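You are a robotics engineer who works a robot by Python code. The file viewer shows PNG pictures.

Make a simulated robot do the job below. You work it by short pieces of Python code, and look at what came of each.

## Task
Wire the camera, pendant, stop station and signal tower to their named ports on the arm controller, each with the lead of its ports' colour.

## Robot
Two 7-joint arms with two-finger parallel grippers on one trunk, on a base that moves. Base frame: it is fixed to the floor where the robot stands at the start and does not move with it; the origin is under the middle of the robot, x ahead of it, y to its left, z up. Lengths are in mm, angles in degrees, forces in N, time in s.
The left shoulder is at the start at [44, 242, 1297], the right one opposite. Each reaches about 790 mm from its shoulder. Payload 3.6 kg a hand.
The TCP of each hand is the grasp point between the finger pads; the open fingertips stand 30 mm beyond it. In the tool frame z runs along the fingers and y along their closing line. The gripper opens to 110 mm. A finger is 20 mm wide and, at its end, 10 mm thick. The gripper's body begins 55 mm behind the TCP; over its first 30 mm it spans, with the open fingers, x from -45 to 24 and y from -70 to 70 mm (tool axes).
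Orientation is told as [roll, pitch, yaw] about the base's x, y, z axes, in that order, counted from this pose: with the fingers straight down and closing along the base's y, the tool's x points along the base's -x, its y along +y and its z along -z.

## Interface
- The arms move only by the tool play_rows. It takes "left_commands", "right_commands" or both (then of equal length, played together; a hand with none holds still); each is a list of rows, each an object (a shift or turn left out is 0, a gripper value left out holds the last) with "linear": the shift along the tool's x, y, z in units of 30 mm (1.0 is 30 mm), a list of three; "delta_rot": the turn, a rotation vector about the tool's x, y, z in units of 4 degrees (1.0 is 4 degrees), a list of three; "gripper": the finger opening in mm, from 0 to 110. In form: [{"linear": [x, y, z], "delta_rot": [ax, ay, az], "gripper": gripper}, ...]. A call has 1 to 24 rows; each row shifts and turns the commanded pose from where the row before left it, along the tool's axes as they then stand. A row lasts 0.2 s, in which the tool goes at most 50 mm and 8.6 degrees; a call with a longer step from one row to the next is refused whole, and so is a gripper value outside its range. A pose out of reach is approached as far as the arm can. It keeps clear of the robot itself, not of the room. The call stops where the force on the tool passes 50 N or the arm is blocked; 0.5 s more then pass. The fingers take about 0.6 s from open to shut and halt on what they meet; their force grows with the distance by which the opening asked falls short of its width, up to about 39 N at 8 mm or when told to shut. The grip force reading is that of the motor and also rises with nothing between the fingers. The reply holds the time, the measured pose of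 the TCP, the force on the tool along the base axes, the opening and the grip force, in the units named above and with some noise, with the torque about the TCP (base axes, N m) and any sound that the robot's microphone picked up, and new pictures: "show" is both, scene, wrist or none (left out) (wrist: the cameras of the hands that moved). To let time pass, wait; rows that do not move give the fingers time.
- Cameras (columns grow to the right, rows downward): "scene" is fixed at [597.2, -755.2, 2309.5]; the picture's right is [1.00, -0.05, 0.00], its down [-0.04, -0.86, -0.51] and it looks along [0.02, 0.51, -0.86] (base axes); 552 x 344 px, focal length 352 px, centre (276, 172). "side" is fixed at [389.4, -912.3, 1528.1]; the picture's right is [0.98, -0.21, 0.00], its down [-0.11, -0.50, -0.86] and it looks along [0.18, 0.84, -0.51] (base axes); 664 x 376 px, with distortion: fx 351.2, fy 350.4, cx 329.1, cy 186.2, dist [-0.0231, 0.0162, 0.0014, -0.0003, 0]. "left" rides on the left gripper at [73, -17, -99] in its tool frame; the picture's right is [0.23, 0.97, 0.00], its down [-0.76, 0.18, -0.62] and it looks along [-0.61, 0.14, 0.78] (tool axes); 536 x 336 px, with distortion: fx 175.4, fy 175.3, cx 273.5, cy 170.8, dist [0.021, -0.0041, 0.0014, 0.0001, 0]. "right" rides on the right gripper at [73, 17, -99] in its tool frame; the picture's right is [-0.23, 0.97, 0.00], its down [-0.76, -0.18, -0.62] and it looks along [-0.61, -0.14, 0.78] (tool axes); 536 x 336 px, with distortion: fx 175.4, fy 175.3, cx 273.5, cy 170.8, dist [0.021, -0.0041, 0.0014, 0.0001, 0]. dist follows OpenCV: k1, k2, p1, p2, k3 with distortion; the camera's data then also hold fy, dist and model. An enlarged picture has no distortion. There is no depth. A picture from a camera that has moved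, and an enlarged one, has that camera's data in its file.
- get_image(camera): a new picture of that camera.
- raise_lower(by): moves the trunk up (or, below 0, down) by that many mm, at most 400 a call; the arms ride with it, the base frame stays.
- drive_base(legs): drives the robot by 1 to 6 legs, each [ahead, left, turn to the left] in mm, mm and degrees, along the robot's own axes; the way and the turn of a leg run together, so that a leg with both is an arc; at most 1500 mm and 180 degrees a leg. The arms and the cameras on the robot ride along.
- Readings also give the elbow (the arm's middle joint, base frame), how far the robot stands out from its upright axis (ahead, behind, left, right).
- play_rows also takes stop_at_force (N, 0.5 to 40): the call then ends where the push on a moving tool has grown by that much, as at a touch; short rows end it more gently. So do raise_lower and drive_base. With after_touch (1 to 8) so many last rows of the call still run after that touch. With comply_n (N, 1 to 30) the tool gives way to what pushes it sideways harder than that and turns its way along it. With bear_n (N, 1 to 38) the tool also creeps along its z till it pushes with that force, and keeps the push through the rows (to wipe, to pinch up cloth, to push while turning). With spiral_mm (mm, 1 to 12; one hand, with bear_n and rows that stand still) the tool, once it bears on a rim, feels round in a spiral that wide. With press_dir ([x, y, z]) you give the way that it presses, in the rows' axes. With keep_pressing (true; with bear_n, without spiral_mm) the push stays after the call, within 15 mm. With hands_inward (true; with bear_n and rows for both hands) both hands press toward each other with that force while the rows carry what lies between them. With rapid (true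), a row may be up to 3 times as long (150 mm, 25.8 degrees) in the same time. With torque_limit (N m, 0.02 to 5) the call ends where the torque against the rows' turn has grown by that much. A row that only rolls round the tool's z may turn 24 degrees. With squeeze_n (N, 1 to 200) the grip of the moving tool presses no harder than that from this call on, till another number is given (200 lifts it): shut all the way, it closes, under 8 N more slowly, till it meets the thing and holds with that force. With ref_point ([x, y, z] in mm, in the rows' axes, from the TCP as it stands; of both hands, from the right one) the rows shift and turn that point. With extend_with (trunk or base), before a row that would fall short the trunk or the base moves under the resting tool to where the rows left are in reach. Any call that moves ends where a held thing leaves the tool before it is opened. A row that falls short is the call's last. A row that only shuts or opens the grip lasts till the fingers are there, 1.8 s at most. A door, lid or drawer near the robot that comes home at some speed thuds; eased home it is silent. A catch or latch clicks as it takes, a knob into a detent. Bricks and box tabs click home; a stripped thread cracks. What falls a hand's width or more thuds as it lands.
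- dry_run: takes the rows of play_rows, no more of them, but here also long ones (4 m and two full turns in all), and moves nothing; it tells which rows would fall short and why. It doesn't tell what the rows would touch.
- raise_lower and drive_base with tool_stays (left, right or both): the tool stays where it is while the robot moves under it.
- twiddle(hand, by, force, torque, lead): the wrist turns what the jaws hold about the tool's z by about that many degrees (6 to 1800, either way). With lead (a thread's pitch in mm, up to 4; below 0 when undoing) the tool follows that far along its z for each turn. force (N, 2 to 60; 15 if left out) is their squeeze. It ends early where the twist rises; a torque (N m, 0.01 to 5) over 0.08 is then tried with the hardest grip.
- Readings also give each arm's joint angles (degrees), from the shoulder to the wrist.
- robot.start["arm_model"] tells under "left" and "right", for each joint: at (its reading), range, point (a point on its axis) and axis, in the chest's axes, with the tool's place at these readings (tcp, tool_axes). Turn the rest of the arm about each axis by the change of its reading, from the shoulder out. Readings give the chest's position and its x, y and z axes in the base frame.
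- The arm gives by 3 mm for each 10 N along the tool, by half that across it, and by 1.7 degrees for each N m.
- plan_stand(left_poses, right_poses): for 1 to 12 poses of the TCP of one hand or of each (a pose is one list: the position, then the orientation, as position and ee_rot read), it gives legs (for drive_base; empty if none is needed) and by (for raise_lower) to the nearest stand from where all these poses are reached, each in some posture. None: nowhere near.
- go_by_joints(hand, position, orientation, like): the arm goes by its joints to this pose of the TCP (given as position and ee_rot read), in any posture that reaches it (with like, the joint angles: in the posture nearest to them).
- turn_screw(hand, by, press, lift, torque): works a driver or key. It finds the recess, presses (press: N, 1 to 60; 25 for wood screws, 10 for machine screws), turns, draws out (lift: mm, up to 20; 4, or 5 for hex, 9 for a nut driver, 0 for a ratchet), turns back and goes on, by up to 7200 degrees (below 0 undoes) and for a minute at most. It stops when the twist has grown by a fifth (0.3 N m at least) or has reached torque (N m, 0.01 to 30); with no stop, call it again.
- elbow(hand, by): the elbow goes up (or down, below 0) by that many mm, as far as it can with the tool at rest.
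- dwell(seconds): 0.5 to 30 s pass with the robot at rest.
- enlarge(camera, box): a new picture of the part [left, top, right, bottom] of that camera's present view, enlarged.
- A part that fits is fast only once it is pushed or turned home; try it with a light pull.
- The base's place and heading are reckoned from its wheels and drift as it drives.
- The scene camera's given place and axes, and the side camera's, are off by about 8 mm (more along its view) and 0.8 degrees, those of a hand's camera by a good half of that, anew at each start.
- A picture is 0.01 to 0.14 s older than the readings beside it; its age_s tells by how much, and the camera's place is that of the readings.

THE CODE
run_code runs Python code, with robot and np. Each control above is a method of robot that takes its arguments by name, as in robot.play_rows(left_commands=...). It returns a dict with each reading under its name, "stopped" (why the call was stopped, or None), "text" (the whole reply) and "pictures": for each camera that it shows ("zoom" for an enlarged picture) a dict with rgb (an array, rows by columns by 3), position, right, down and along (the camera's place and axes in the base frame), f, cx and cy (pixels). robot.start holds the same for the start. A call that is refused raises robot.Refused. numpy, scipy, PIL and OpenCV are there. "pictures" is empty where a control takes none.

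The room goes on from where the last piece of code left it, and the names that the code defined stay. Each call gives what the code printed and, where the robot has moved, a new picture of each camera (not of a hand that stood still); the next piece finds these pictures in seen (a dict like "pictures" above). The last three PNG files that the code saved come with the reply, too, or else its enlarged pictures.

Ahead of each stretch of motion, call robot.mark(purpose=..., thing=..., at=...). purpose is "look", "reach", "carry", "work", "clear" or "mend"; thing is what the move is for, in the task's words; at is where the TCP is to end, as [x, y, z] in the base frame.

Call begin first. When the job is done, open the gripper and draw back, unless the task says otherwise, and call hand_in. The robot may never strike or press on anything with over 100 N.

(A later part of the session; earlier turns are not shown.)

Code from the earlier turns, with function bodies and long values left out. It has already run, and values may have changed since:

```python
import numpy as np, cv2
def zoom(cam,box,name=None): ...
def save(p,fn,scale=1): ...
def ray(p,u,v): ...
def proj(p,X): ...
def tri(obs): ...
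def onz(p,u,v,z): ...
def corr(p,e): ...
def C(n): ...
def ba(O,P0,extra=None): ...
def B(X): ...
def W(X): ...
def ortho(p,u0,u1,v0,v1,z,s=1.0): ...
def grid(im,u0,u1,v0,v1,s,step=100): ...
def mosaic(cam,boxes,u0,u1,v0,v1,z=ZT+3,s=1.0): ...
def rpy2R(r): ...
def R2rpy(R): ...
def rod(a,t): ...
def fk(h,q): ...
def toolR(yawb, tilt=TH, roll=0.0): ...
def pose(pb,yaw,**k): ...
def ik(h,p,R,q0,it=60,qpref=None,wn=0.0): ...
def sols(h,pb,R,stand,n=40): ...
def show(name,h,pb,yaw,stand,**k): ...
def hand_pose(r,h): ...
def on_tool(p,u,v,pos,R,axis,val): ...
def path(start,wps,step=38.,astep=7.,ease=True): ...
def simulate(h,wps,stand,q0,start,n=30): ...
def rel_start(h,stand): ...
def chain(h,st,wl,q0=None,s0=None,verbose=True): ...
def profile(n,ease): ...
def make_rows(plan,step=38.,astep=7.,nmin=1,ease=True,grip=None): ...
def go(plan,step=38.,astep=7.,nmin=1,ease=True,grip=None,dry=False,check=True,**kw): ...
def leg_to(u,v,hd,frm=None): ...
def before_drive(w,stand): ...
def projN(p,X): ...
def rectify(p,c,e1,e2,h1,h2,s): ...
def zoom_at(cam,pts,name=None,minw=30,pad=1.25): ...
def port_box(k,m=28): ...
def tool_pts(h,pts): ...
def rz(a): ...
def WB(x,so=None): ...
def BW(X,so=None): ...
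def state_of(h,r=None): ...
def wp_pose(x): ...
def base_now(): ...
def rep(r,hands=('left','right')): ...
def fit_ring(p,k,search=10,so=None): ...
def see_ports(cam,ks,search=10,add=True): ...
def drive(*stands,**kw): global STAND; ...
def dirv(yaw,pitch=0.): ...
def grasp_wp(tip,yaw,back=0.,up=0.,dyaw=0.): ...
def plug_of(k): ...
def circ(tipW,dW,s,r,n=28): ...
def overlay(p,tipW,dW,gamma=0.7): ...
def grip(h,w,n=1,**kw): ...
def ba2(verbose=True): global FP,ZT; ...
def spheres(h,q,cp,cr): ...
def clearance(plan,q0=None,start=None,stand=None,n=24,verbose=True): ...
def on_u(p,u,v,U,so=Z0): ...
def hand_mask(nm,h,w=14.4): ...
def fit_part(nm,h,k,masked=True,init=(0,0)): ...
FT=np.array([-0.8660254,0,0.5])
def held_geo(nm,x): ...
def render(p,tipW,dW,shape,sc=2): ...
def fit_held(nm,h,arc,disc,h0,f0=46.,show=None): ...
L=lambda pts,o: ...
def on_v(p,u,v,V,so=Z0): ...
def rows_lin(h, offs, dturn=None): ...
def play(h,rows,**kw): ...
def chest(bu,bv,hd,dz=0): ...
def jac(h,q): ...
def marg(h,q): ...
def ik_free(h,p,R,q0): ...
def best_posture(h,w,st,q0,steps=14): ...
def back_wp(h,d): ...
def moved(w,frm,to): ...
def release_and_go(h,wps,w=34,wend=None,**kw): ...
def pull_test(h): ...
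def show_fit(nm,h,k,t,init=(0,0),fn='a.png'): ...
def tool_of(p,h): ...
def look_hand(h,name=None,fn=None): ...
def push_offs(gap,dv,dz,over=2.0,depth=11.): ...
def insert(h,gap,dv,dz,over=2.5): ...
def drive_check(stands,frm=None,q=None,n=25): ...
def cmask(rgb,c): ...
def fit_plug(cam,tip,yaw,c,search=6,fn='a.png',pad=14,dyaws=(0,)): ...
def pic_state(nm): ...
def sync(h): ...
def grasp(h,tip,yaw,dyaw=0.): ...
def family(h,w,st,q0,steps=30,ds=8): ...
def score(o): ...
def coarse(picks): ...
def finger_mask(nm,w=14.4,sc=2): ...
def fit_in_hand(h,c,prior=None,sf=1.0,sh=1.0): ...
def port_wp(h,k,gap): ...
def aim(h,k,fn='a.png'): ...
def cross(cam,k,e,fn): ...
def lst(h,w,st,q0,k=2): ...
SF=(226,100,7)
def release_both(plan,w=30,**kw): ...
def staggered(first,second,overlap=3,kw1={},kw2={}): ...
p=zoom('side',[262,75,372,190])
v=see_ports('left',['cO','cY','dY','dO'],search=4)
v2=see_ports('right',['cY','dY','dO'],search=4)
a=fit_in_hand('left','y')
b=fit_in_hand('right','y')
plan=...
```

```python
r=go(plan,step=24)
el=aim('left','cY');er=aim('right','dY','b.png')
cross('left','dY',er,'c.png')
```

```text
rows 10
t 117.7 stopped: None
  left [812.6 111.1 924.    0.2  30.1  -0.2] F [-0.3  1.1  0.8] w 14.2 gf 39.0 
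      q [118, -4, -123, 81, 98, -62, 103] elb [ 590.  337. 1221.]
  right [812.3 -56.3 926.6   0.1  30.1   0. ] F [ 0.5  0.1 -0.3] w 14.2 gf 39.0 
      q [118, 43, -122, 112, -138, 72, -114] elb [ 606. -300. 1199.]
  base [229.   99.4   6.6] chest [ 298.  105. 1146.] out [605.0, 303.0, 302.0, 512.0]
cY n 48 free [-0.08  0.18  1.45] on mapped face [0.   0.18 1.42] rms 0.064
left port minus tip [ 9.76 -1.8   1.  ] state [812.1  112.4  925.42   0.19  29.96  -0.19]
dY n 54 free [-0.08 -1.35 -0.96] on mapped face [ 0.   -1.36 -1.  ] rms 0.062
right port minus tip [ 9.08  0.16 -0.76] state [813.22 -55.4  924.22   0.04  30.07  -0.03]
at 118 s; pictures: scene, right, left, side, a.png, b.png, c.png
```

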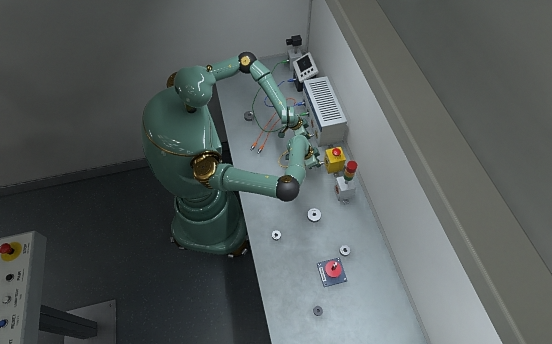

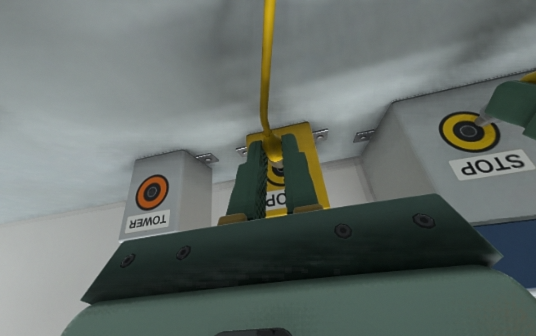

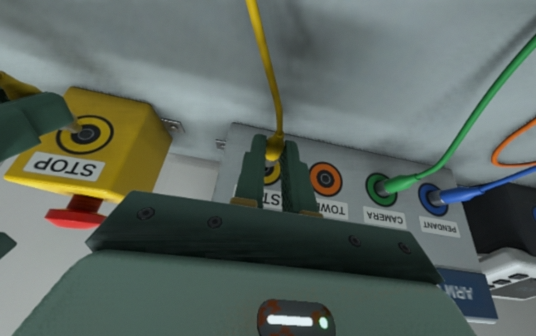

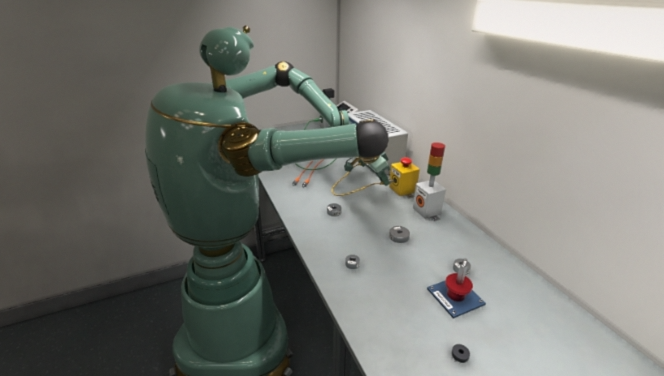

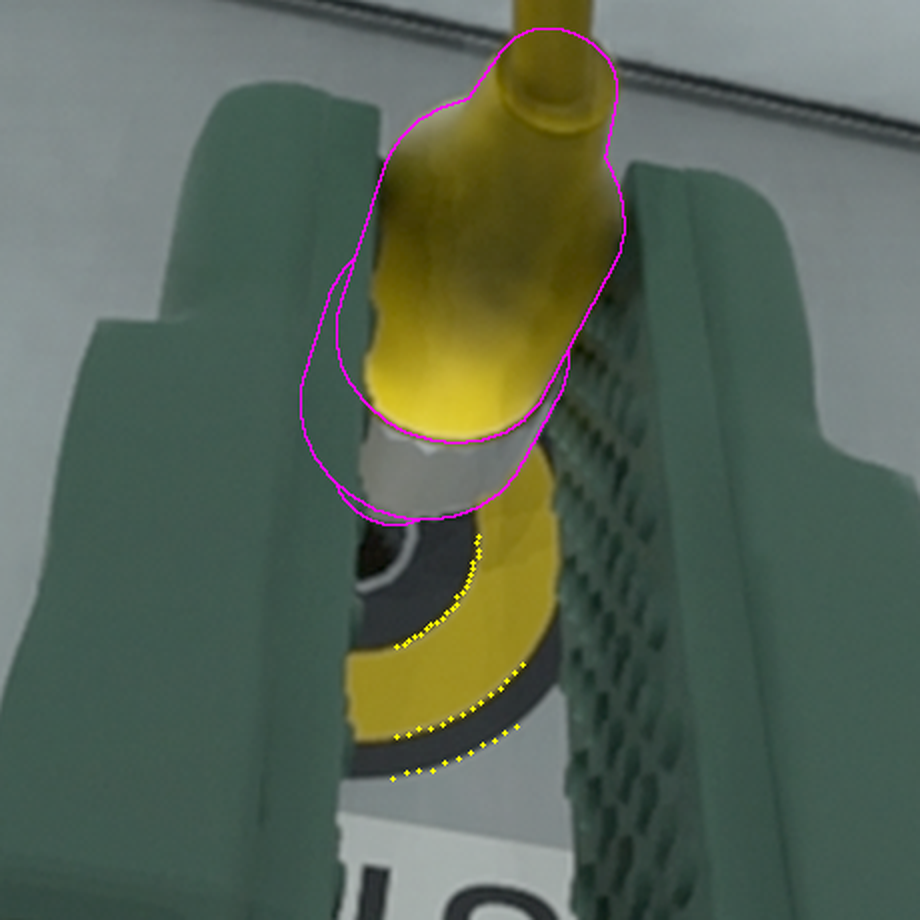

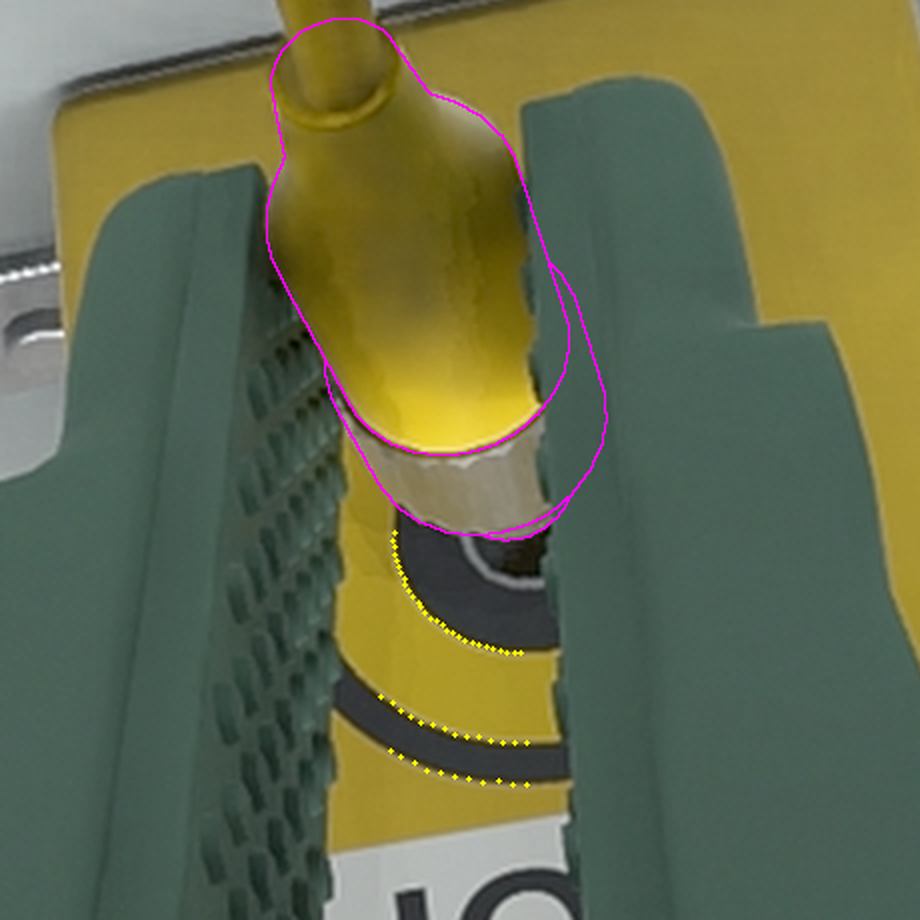

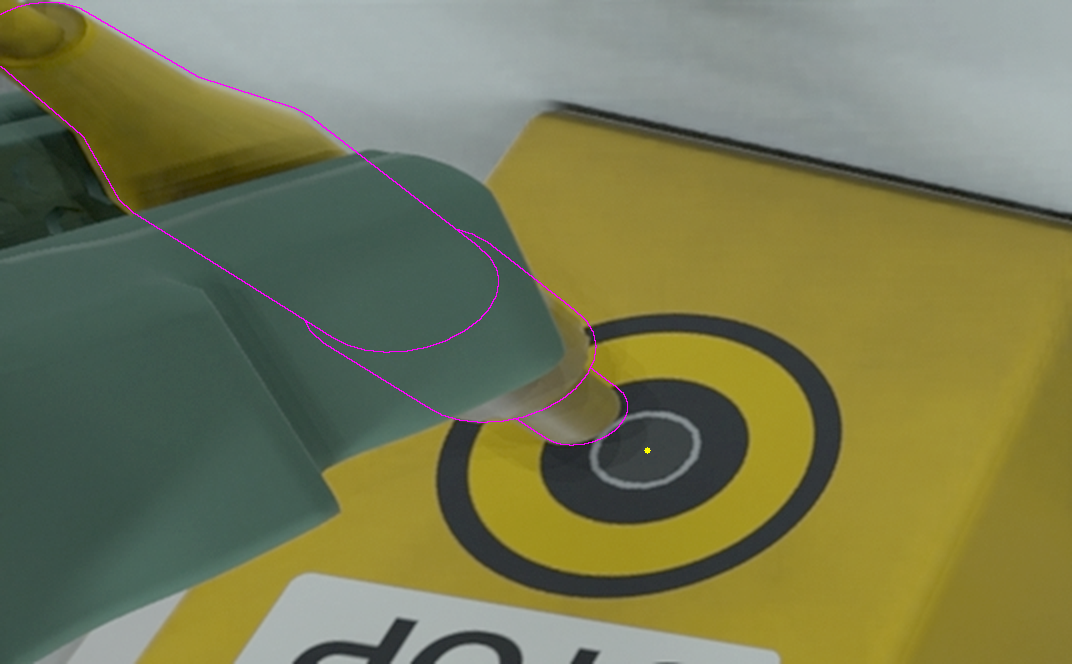

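```python
def pull_test(h):
    s=state_of(h);r=play(h,[{}]*6,bear_n=4,press_dir=(-FT).tolist());print('moved',state_of(h)-s);return r
robot.mark(purpose='work',thing='yellow lead into the stop station',at=WB(port_wp('right','dY',-11)[:3]).round().tolist())
okr=insert('right',9.8,0.1,-1.0);print(okr)
if okr:
    r=pull_test('right')
    el=aim('left','cY');cross('right','cY',el,'b.png')
    if abs(el[1])<3 and abs(el[2])<3:
        robot.mark(purpose='work',thing='yellow lead into the STOP port of the controller',at=WB(port_wp('left','cY',-11)[:3]).round().tolist())
        okl=insert('left',el[0],el[1]+0.2,el[2]);print(okl)
        if okl: r=pull_test('left')
p=zoom('side',[325,130,425,205]);save(p,'c.png',2)
```

```text
t 120.1 stopped: None
  right [829.8 -56.6 925.7  -0.2  29.3  -0.1] F [-13.2  -1.4  -0.7] w 14.2 gf 39.3 
      q [117, 42, -121, 107, -134, 70, -118] elb [ 610. -290. 1197.]
  base [228.9  99.4   6.6] chest [ 296.  105. 1146.] out [604.0, 303.0, 302.0, 506.0]
depth 7.7 [-0.12, 0.36, -0.09]
t 121.7 stopped: None
  right [834.  -56.6 926.   -0.1  28.9  -0.2] F [-24.2  -4.1   0.2] w 14.1 gf 39.0 
      q [117, 41, -121, 105, -133, 70, -119] elb [ 611. -286. 1199.]
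  base [228.8  99.4   6.6] chest [ 294.  105. 1146.] out [608.0, 303.0, 302.0, 503.0]
  >> heard: snap
depth 11.9 [-0.22, 0.41, -0.11]
True
t 123.1 stopped: None
  right [834.5 -56.  924.4   0.   30.4  -0.1] F [ 7.7 -2.  -1.2] w 14.2 gf 38.8 
      q [117, 42, -121, 107, -136, 70, -116] elb [ 608. -290. 1198.]
  base [229.   99.4   6.6] chest [ 298.  106. 1146.] out [607.0, 303.0, 302.0, 507.0]
moved [ 0.53  0.61 -1.6   0.15  1.5   0.09]
cY n 46 free [-0.1  -0.79 -1.41] on mapped face [ 0.   -0.78 -1.46] rms 0.06
left port minus tip [ 9.47 -1.86  1.04] state [812.45 111.46 922.68   0.18  29.76  -0.07]
t 125.6 stopped: None
  left [832.8 107.9 923.7   0.2  29.3   0. ] F [-10.1   2.    0.4] w 14.2 gf 39.4 
      q [116, -6, -122, 74, 100, -63, 97] elb [ 594.  327. 1206.]
  base [228.9  99.5   6.6] chest [ 297.  104. 1146.] out [625.0, 303.0, 302.0, 506.0]
  >> heard: snap
depth 10.1 [-0.01, 0.2, 0.06]
True
t 127.0 stopped: None
  left [832.5 108.1 923.3   0.1  30.1  -0.1] F [ 5.8 -0.7 -1.4] w 14.2 gf 39.2 
      q [116, -5, -122, 75, 99, -63, 98] elb [ 592.  329. 1206.]
  base [229.   99.4   6.6] chest [ 298.  104. 1146.] out [625.0, 303.0, 302.0, 507.0]
moved [-0.37  0.18 -0.4  -0.05  0.8  -0.09]
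at 127 s; pictures: scene, right, left, side, a.png, b.png, c.png
```

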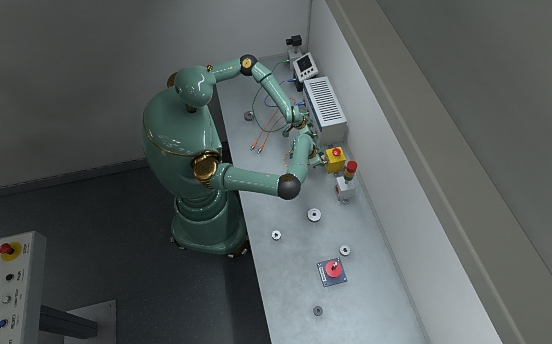

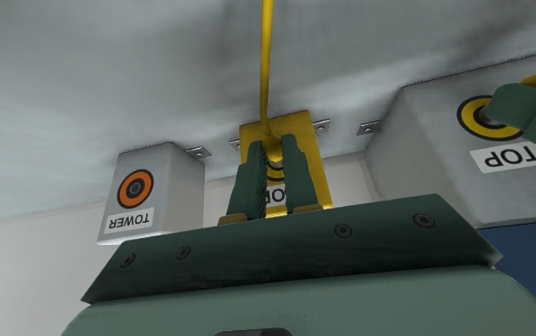

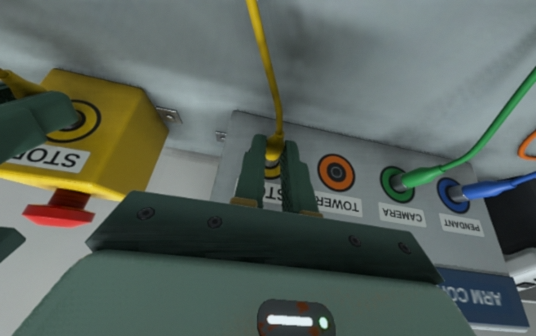

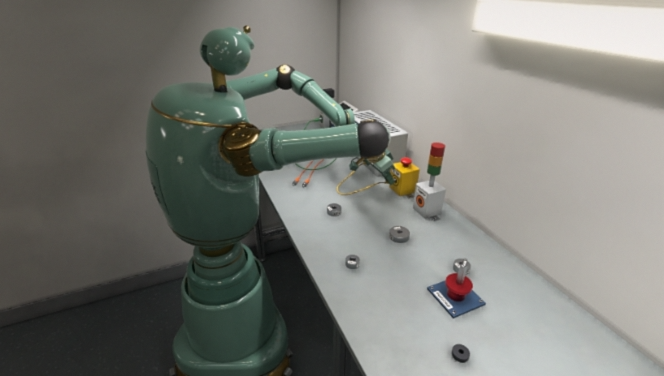

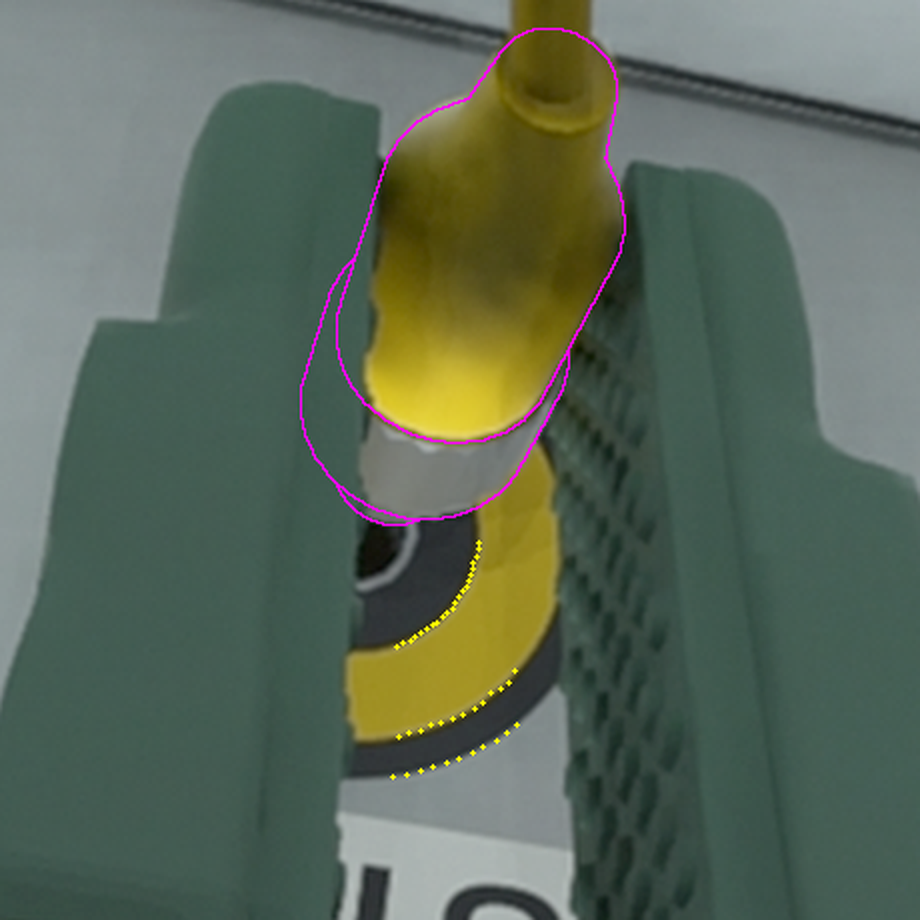

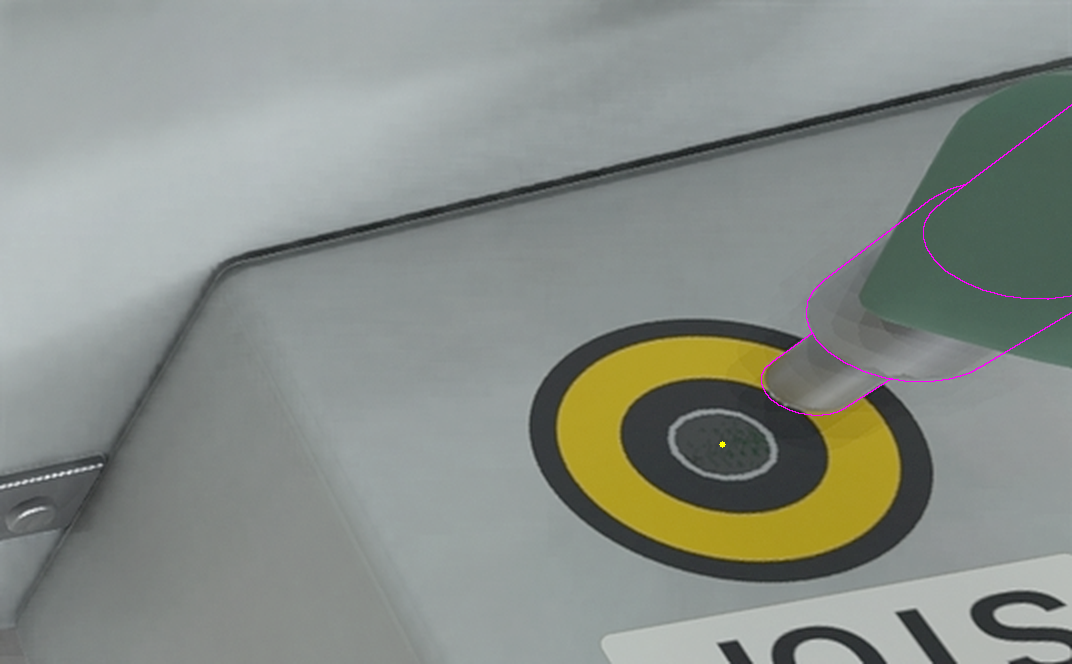

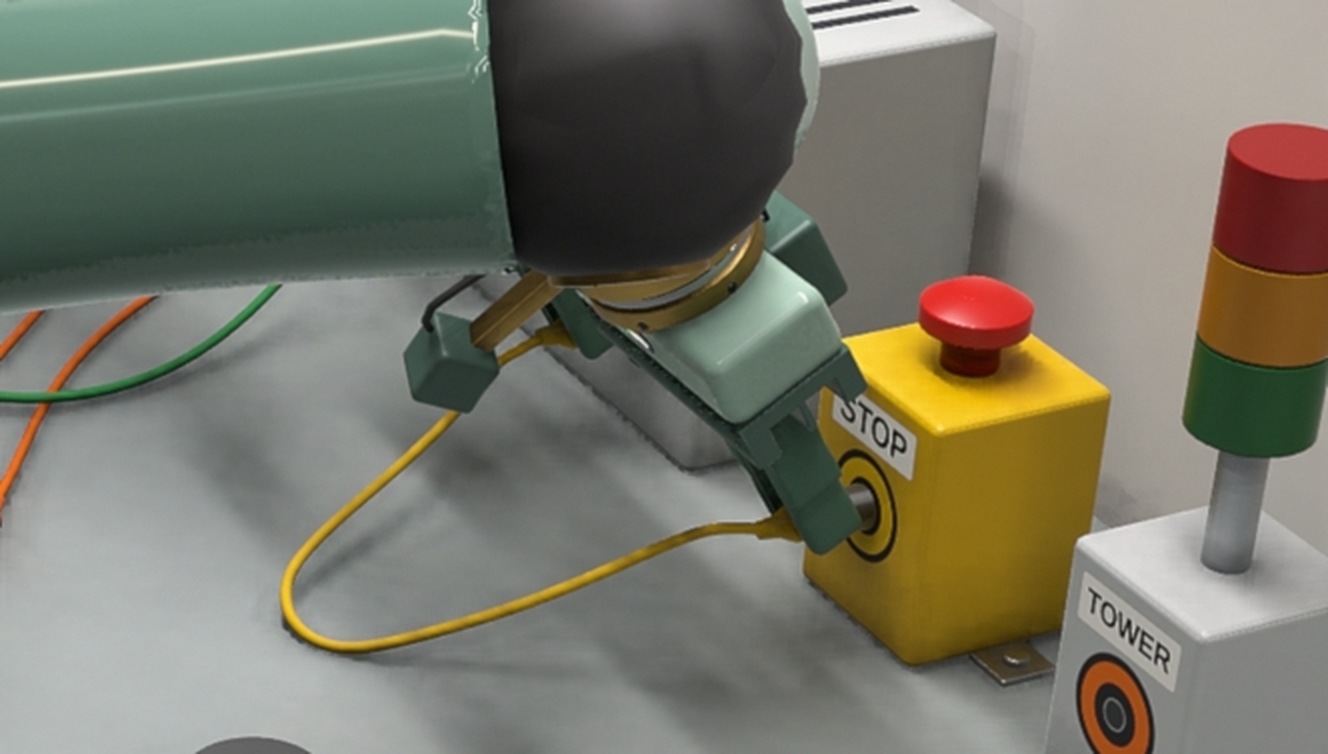

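```python
O1=fit_plug('side',*plug_of('o1'),'o',fn=None);O2=fit_plug('side',*plug_of('o2'),'o',fn='a.png')
O1=plug_of('o1');O2=plug_of('o2')
HOLD={'left':np.array([46.,0,-24.3]),'right':np.array([46.,0,-24.3])}
planR={'left':[back_wp('left',45),(740,150,1010,-45,30,0),(665,175,985,-105,30,0),grasp_wp(*O2,back=40)],'right':[back_wp('right',45),(770,-140,1020,-30,30,0),(755,-170,1030,-50,30,0)]}
q=clearance(planR);q=clearance({'left':[grasp_wp(*O2)]},q0=q)
carryL=[(592,118,922,-125,30,0),(640,55,975,-85,30,0),(730,90,985,-38,30,0),(775,168,960,-5,30,0),port_wp('left','cO',10)]
q=clearance({'left':carryL},q0=q);q=clearance({'left':[port_wp('left','cO',-11)]},q0=q)
REST=(740,430,1090,0,30,0)
q=clearance({'left':[(812,181,963,0,30,0),(780,280,1050,0,30,0),REST]},q0=q)
q=clearance({'right':[(670,-20,1030,-90,30,0),(610,140,980,-122,30,0),grasp_wp(*O1,back=40)]},q0=q);q=clearance({'right':[grasp_wp(*O1)]},q0=q)
q=clearance({'right':[(555,135,920,-128,30,0),(545,-10,975,-100,30,0),(620,-190,1000,-60,30,0),(720,-270,1000,-25,30,0),(775,-215,960,-3,30,0),port_wp('right','dO',10)]},q0=q)
q=clearance({'right':[port_wp('right','dO',-11)]},q0=q)
```

```text
side plug tip [538.68 128.79 857.86] yaw -133.3 shift [ 2.1  -0.7  -1.46] cover 0.98
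side plug tip [568.98 101.52 857.86] yaw -132.1 shift [ 2.45 -0.65 -0.71] cover 0.98
ok True margin {'left': 18, 'right': 21} {'arms': (50, 0.04), 'l-ctl': (12, 0.0), 'r-stop': (11, 0.0)} {'left': [97, 25, -96, 105, 135, -81, -42], 'right': [139, 51, -126, 119, -134, 108, -96]}
ok True margin {'left': 29} {'arms': (202, 0.25), 'l-bench': (61, 1.0)} {'left': [93, 23, -98, 105, 128, -77, -41]}
ok True margin {'left': 23} {'arms': (107, 0.46), 'l-ctl': (31, 1.0), 'l-bench': (61, 0.0)} {'left': [119, 8, -124, 91, 92, -61, 101]}
ok True margin {'left': 23} {'arms': (181, 0.0), 'l-ctl': (10, 1.0)} {'left': [117, 7, -123, 85, 94, -60, 96]}
ok True margin {'left': 24} {'arms': (184, 0.04), 'l-ctl': (10, 0.0)} {'left': [144, 55, -123, 112, 112, -75, 70]}
ok True margin {'right': 17} {'arms': (98, 0.96)} {'right': [96, -6, -96, 82, -120, 132, 0]}
ok True margin {'right': 17} {'arms': (101, 0.0), 'r-bench': (61, 1.0)} {'right': [91, -3, -97, 86, -122, 128, 4]}
ok False margin {'right': 0} {'arms': (133, 0.0), 'r-tower': (32, 1.0), 'r-bench': (61, 0.0)} {'right': [120, 68, -123, 113, -135, 65, -136]}
ok True margin {'right': 24} {'arms': (367, 1.0), 'r-tower': (11, 1.0)} {'right': [118, 65, -122, 108, -132, 64, -138]}
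at 127 s; pictures: a.png
```

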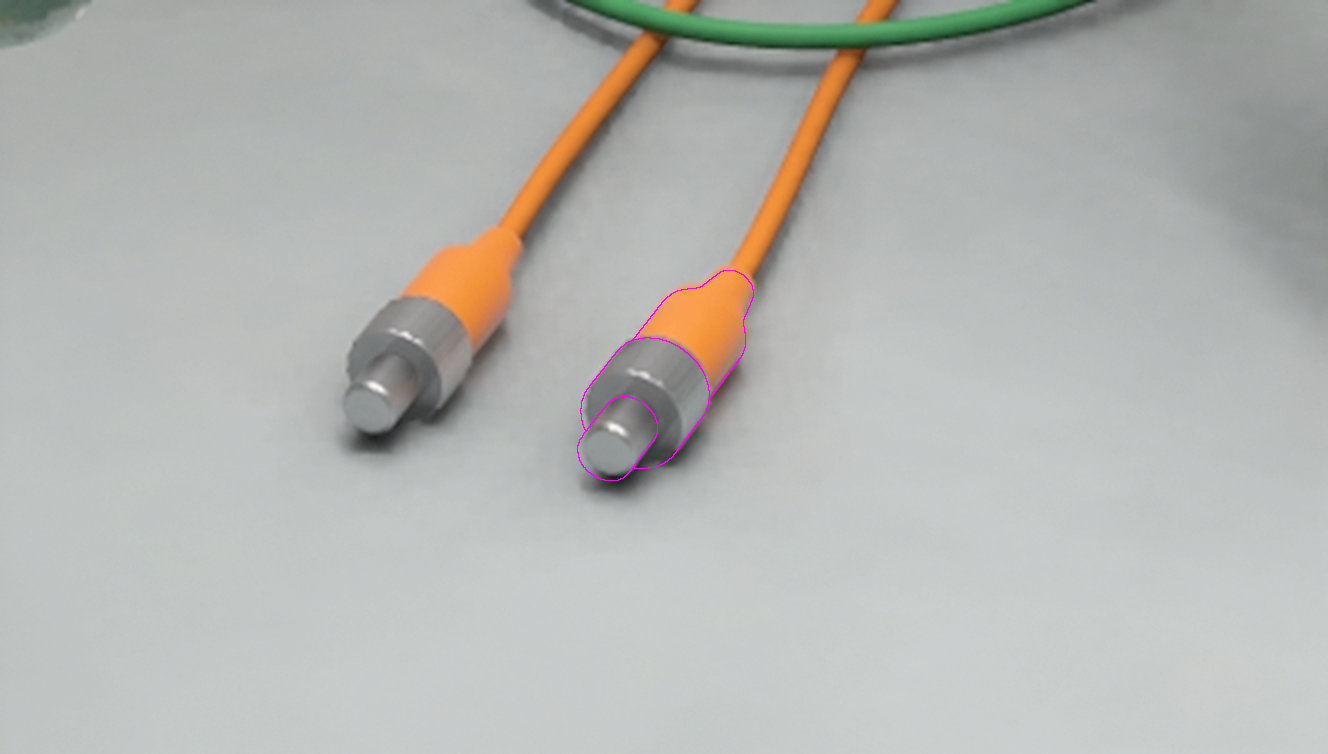

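```python
robot.mark(purpose='reach',thing='orange lead, first plug',at=WB(grasp_wp(*O2)[:3]).round().tolist())
r=release_both(planR,w=31,step=32,astep=7.5)
O2=fit_plug('left',*O2,'o')
```

```text
t 134.5 stopped: None
  left [ 614.4  153.   917.8 -131.5   30.4   -0.3] F [ 0.2 -0.1 -1.1] w 31.4 gf 0.0 
      q [96, 26, -95, 105, 135, -83, -41] elb [ 566.  490. 1115.]
  right [ 751.9 -170.1 1030.9  -49.8   29.8   -0.3] F [ 1.1 -0.   0.8] w 31.3 gf 0.1 
      q [139, 52, -126, 120, -134, 109, -97] elb [ 545. -340. 1258.]
  base [229.   99.4   6.6] chest [ 297.  105. 1143.] out [531.0, 303.0, 408.0, 548.0]
left plug tip [572.38 101.56 857.86] yaw -131.1 shift [0.17 1.33 0.25] cover 0.99
at 135 s; pictures: scene, right, left, side, a.png
```

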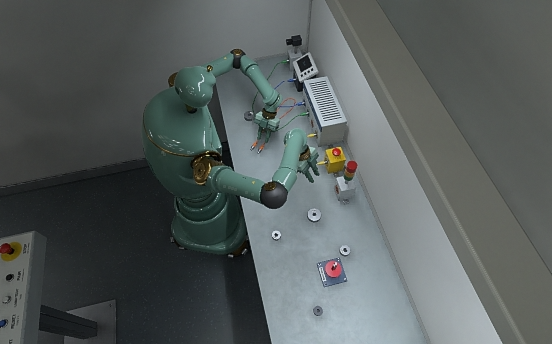

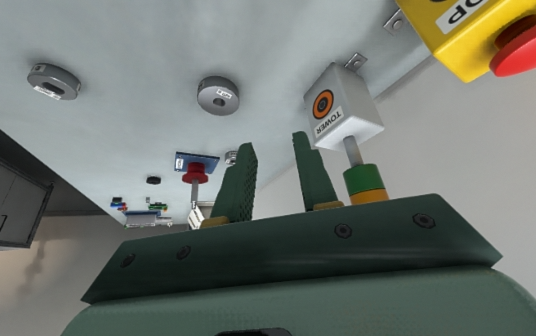

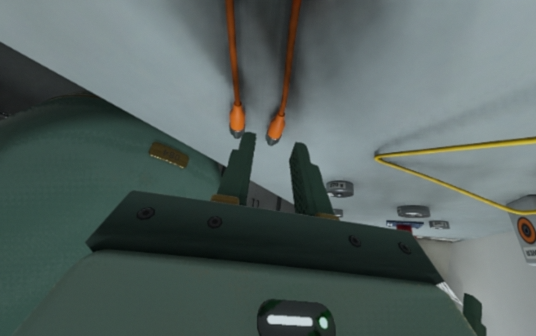

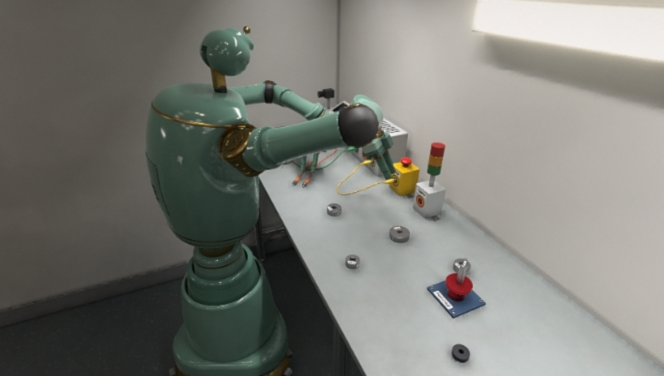

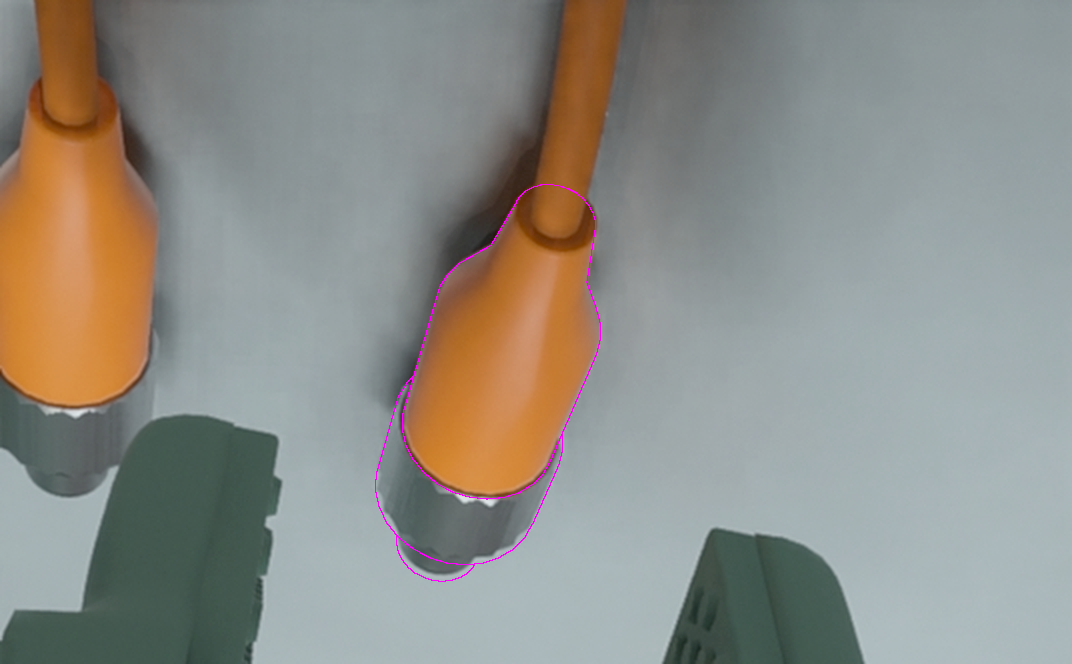

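```python
HG=32.4
r=grasp('left',*O2)
a=fit_in_hand('left','o');save(a[1],'a.png')
```

```text
t 135.8 stopped: None
  left [ 601.8  134.9  883.5 -131.6   30.1    0.1] F [-0.5  0.9 -0.8] w 31.4 gf 0.0 
      q [92, 23, -98, 105, 128, -78, -41] elb [ 570.  474. 1093.]
  base [229.   99.4   6.6] chest [ 297.  104. 1146.] out [531.0, 303.0, 394.0, 548.0]
off aim [-0.98  0.06  0.25 -0.43  0.16  0.13]
t 136.5 stopped: None
  left [ 601.7  135.2  883.5 -131.6   30.1    0.1] F [-0.2  0.1  0.5] w 14.2 gf 38.7 
      q [92, 23, -98, 105, 128, -78, -41] elb [ 570.  474. 1093.]
  base [229.   99.4   6.6] chest [ 297.  104. 1146.] out [531.0, 303.0, 394.0, 548.0]
expected hold [ 45.46   0.   -24.46]
left arc score 18.8 hold [ 45.55  -0.15 -24.27] prior [ 45.46   0.   -24.46]
at 136 s; pictures: scene, left, side, a.png
```

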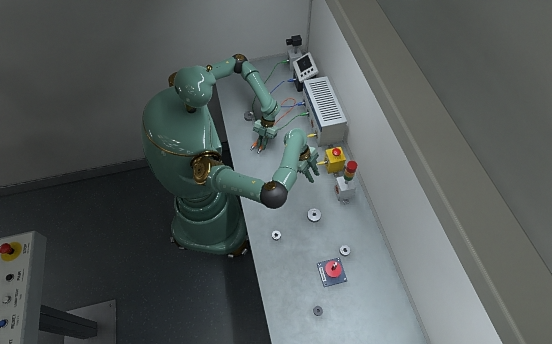

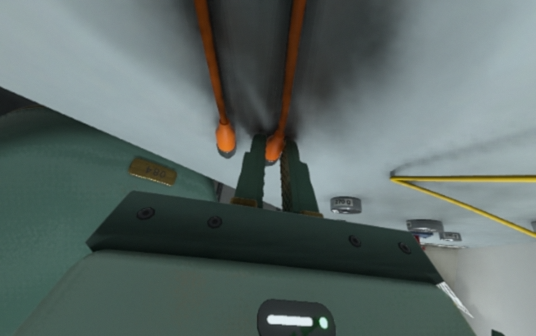

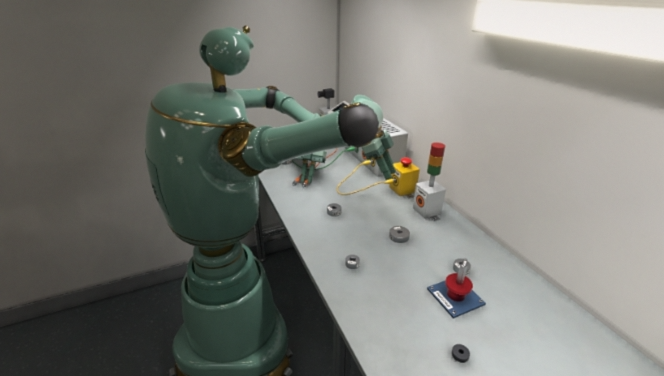

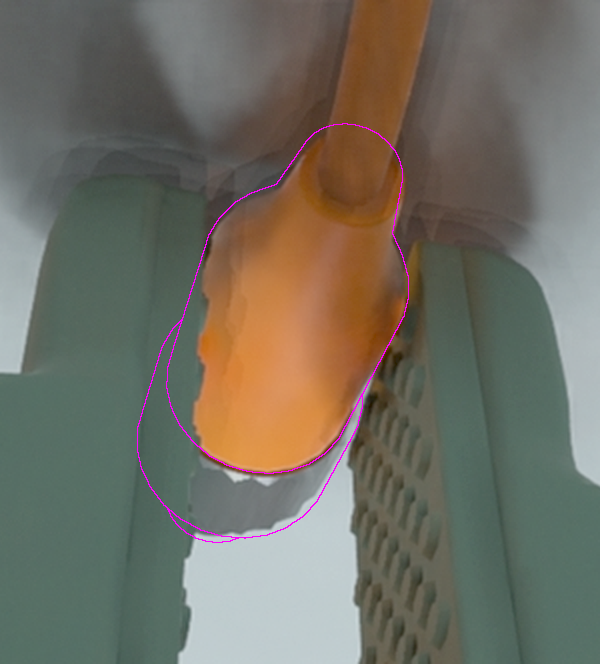

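```python
HOLD['left']=a[0]+[0,0,-0.6]
carryL=[(592,118,922,-125,30,0),(640,55,975,-85,30,0),(730,90,985,-38,30,0),(775,168,960,-5,30,0),port_wp('left','cO',10)]
robot.mark(purpose='carry',thing='orange lead to the TOWER port of the controller',at=WB(carryL[-1][:3]).round().tolist())
r=go({'left':carryL},step=28,astep=7.5)
a=fit_in_hand('left','o');save(a[1],'b.png')
el=aim('left','cO')
p=zoom('side',[275,115,395,200]);save(p,'c.png',2)
```

```text
rows 24
t 141.5 stopped: None
  left [812.1 181.8 926.7  -0.1  29.9   0. ] F [ 0.8 -0.2 -0.5] w 14.3 gf 38.8 
      q [118, 8, -122, 90, 92, -62, 101] elb [ 587.  400. 1219.]
  base [229.   99.4   6.6] chest [ 296.  105. 1146.] out [614.0, 303.0, 331.0, 548.0]
left arc score 7.9 hold [ 45.76  -0.29 -24.43] prior [ 45.55  -0.15 -24.87]
cO n 45 free [-0.03 -1.1   0.39] on mapped face [ 0.   -1.1   0.37] rms 0.055
left port minus tip [10.22 -1.69 -1.01] state [813.29 181.56 926.4   -0.03  29.99  -0.15]
at 142 s; pictures: scene, left, side, b.png, a.png, c.png
```

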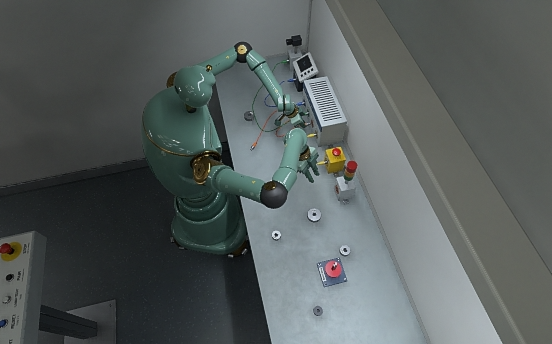

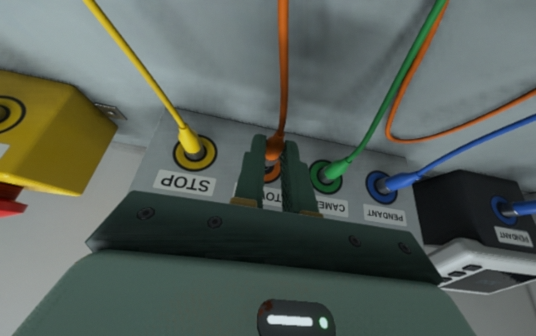

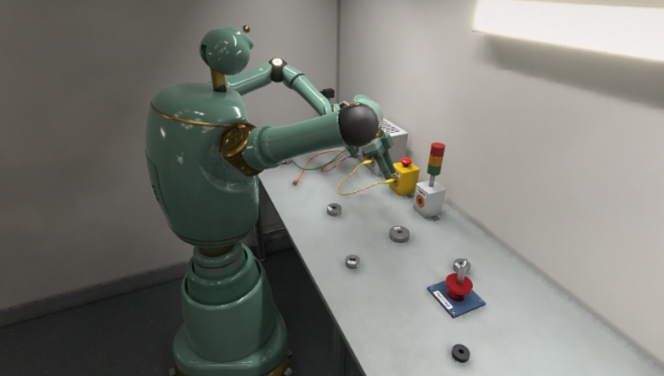

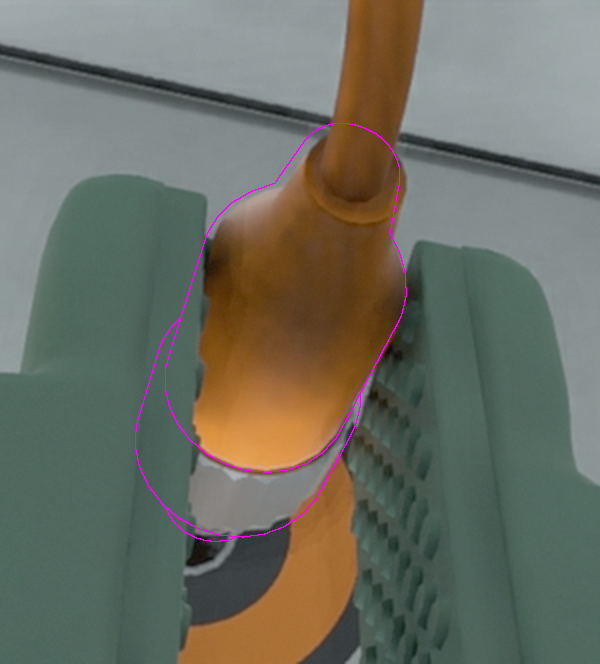

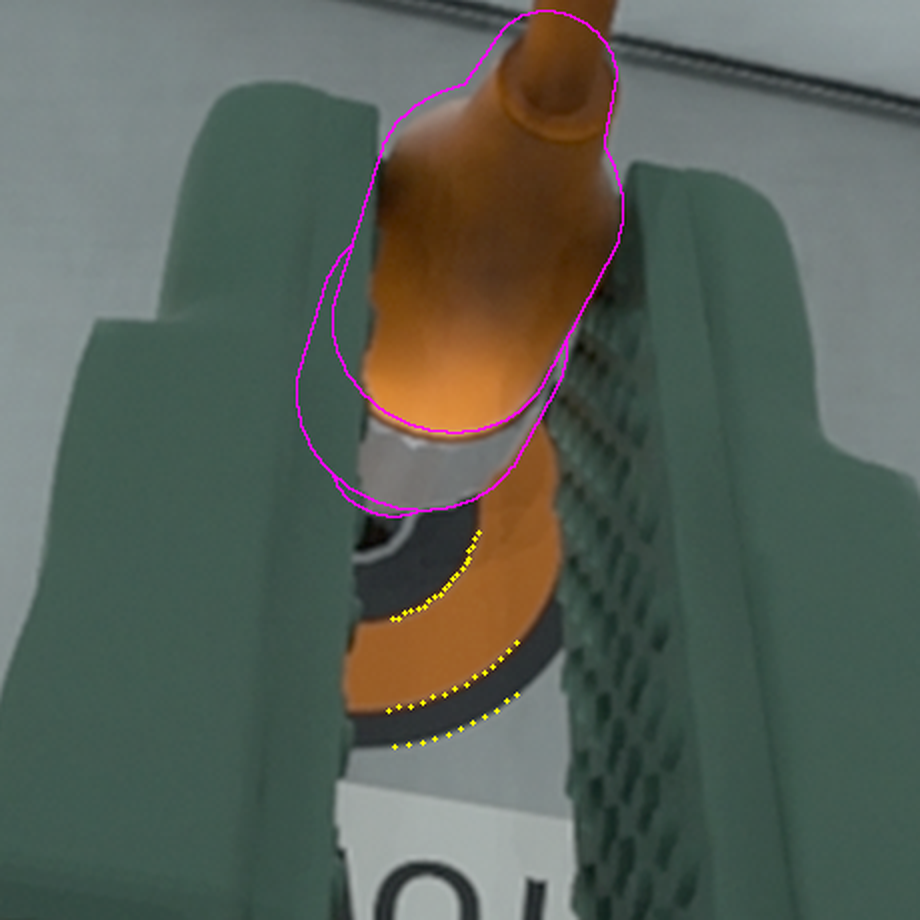

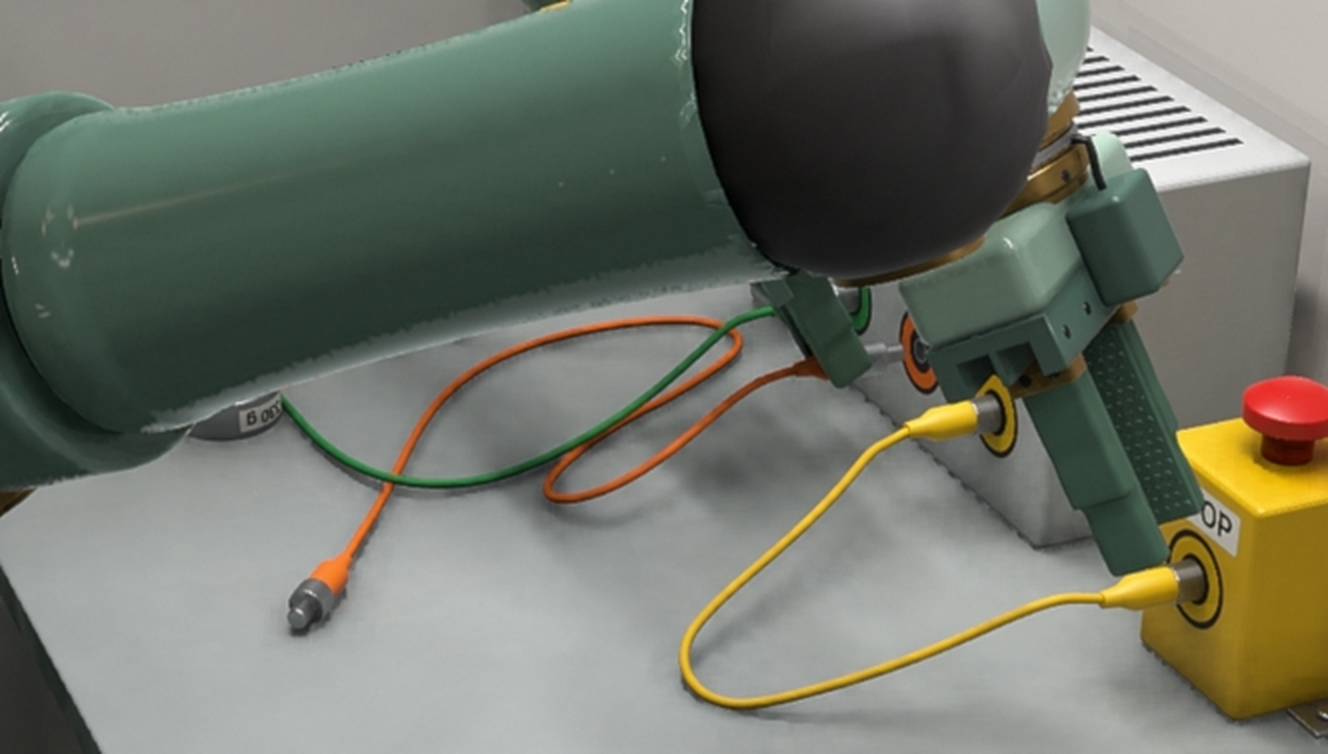

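```python
robot.mark(purpose='work',thing='orange lead into the TOWER port of the controller',at=WB(port_wp('left','cO',-11)[:3]).round().tolist())
okl=insert('left',10.2,-1.3,-0.9);print(okl)
if okl: r=pull_test('left')
p=zoom('side',[345,140,385,170]);save(p,'c.png',2)
O1=fit_plug('side',*O1,'o',fn='a.png',search=8,dyaws=(-10,0,10))
```

```text
t 144.0 stopped: None
  left [831.3 179.5 925.4   0.1  29.6   0.4] F [-10.7   2.2  -2.1] w 14.3 gf 39.1 
      q [116, 7, -121, 84, 94, -63, 96] elb [ 588.  393. 1210.]
  base [228.9  99.5   6.6] chest [ 295.  105. 1146.] out [633.0, 303.0, 324.0, 547.0]
  >> heard: snap
depth 9.0 [-0.03, 0.31, 0.07]
True
t 145.5 stopped: None
  left [831.8 180.1 925.9   0.1  30.3   0.3] F [ 2.8  0.  -3.7] w 14.3 gf 39.1 
      q [116, 7, -122, 85, 93, -62, 97] elb [ 587.  397. 1211.]
  base [228.9  99.5   6.6] chest [ 297.  106. 1147.] out [633.0, 303.0, 325.0, 547.0]
moved [ 0.53  0.61  0.5   0.    0.7  -0.18]
side plug tip [539.06 128.04 857.86] yaw -132.3 shift [ 2.4  -0.53 -0.4 ] cover 0.99
at 146 s; pictures: scene, left, side, c.png, a.png
```

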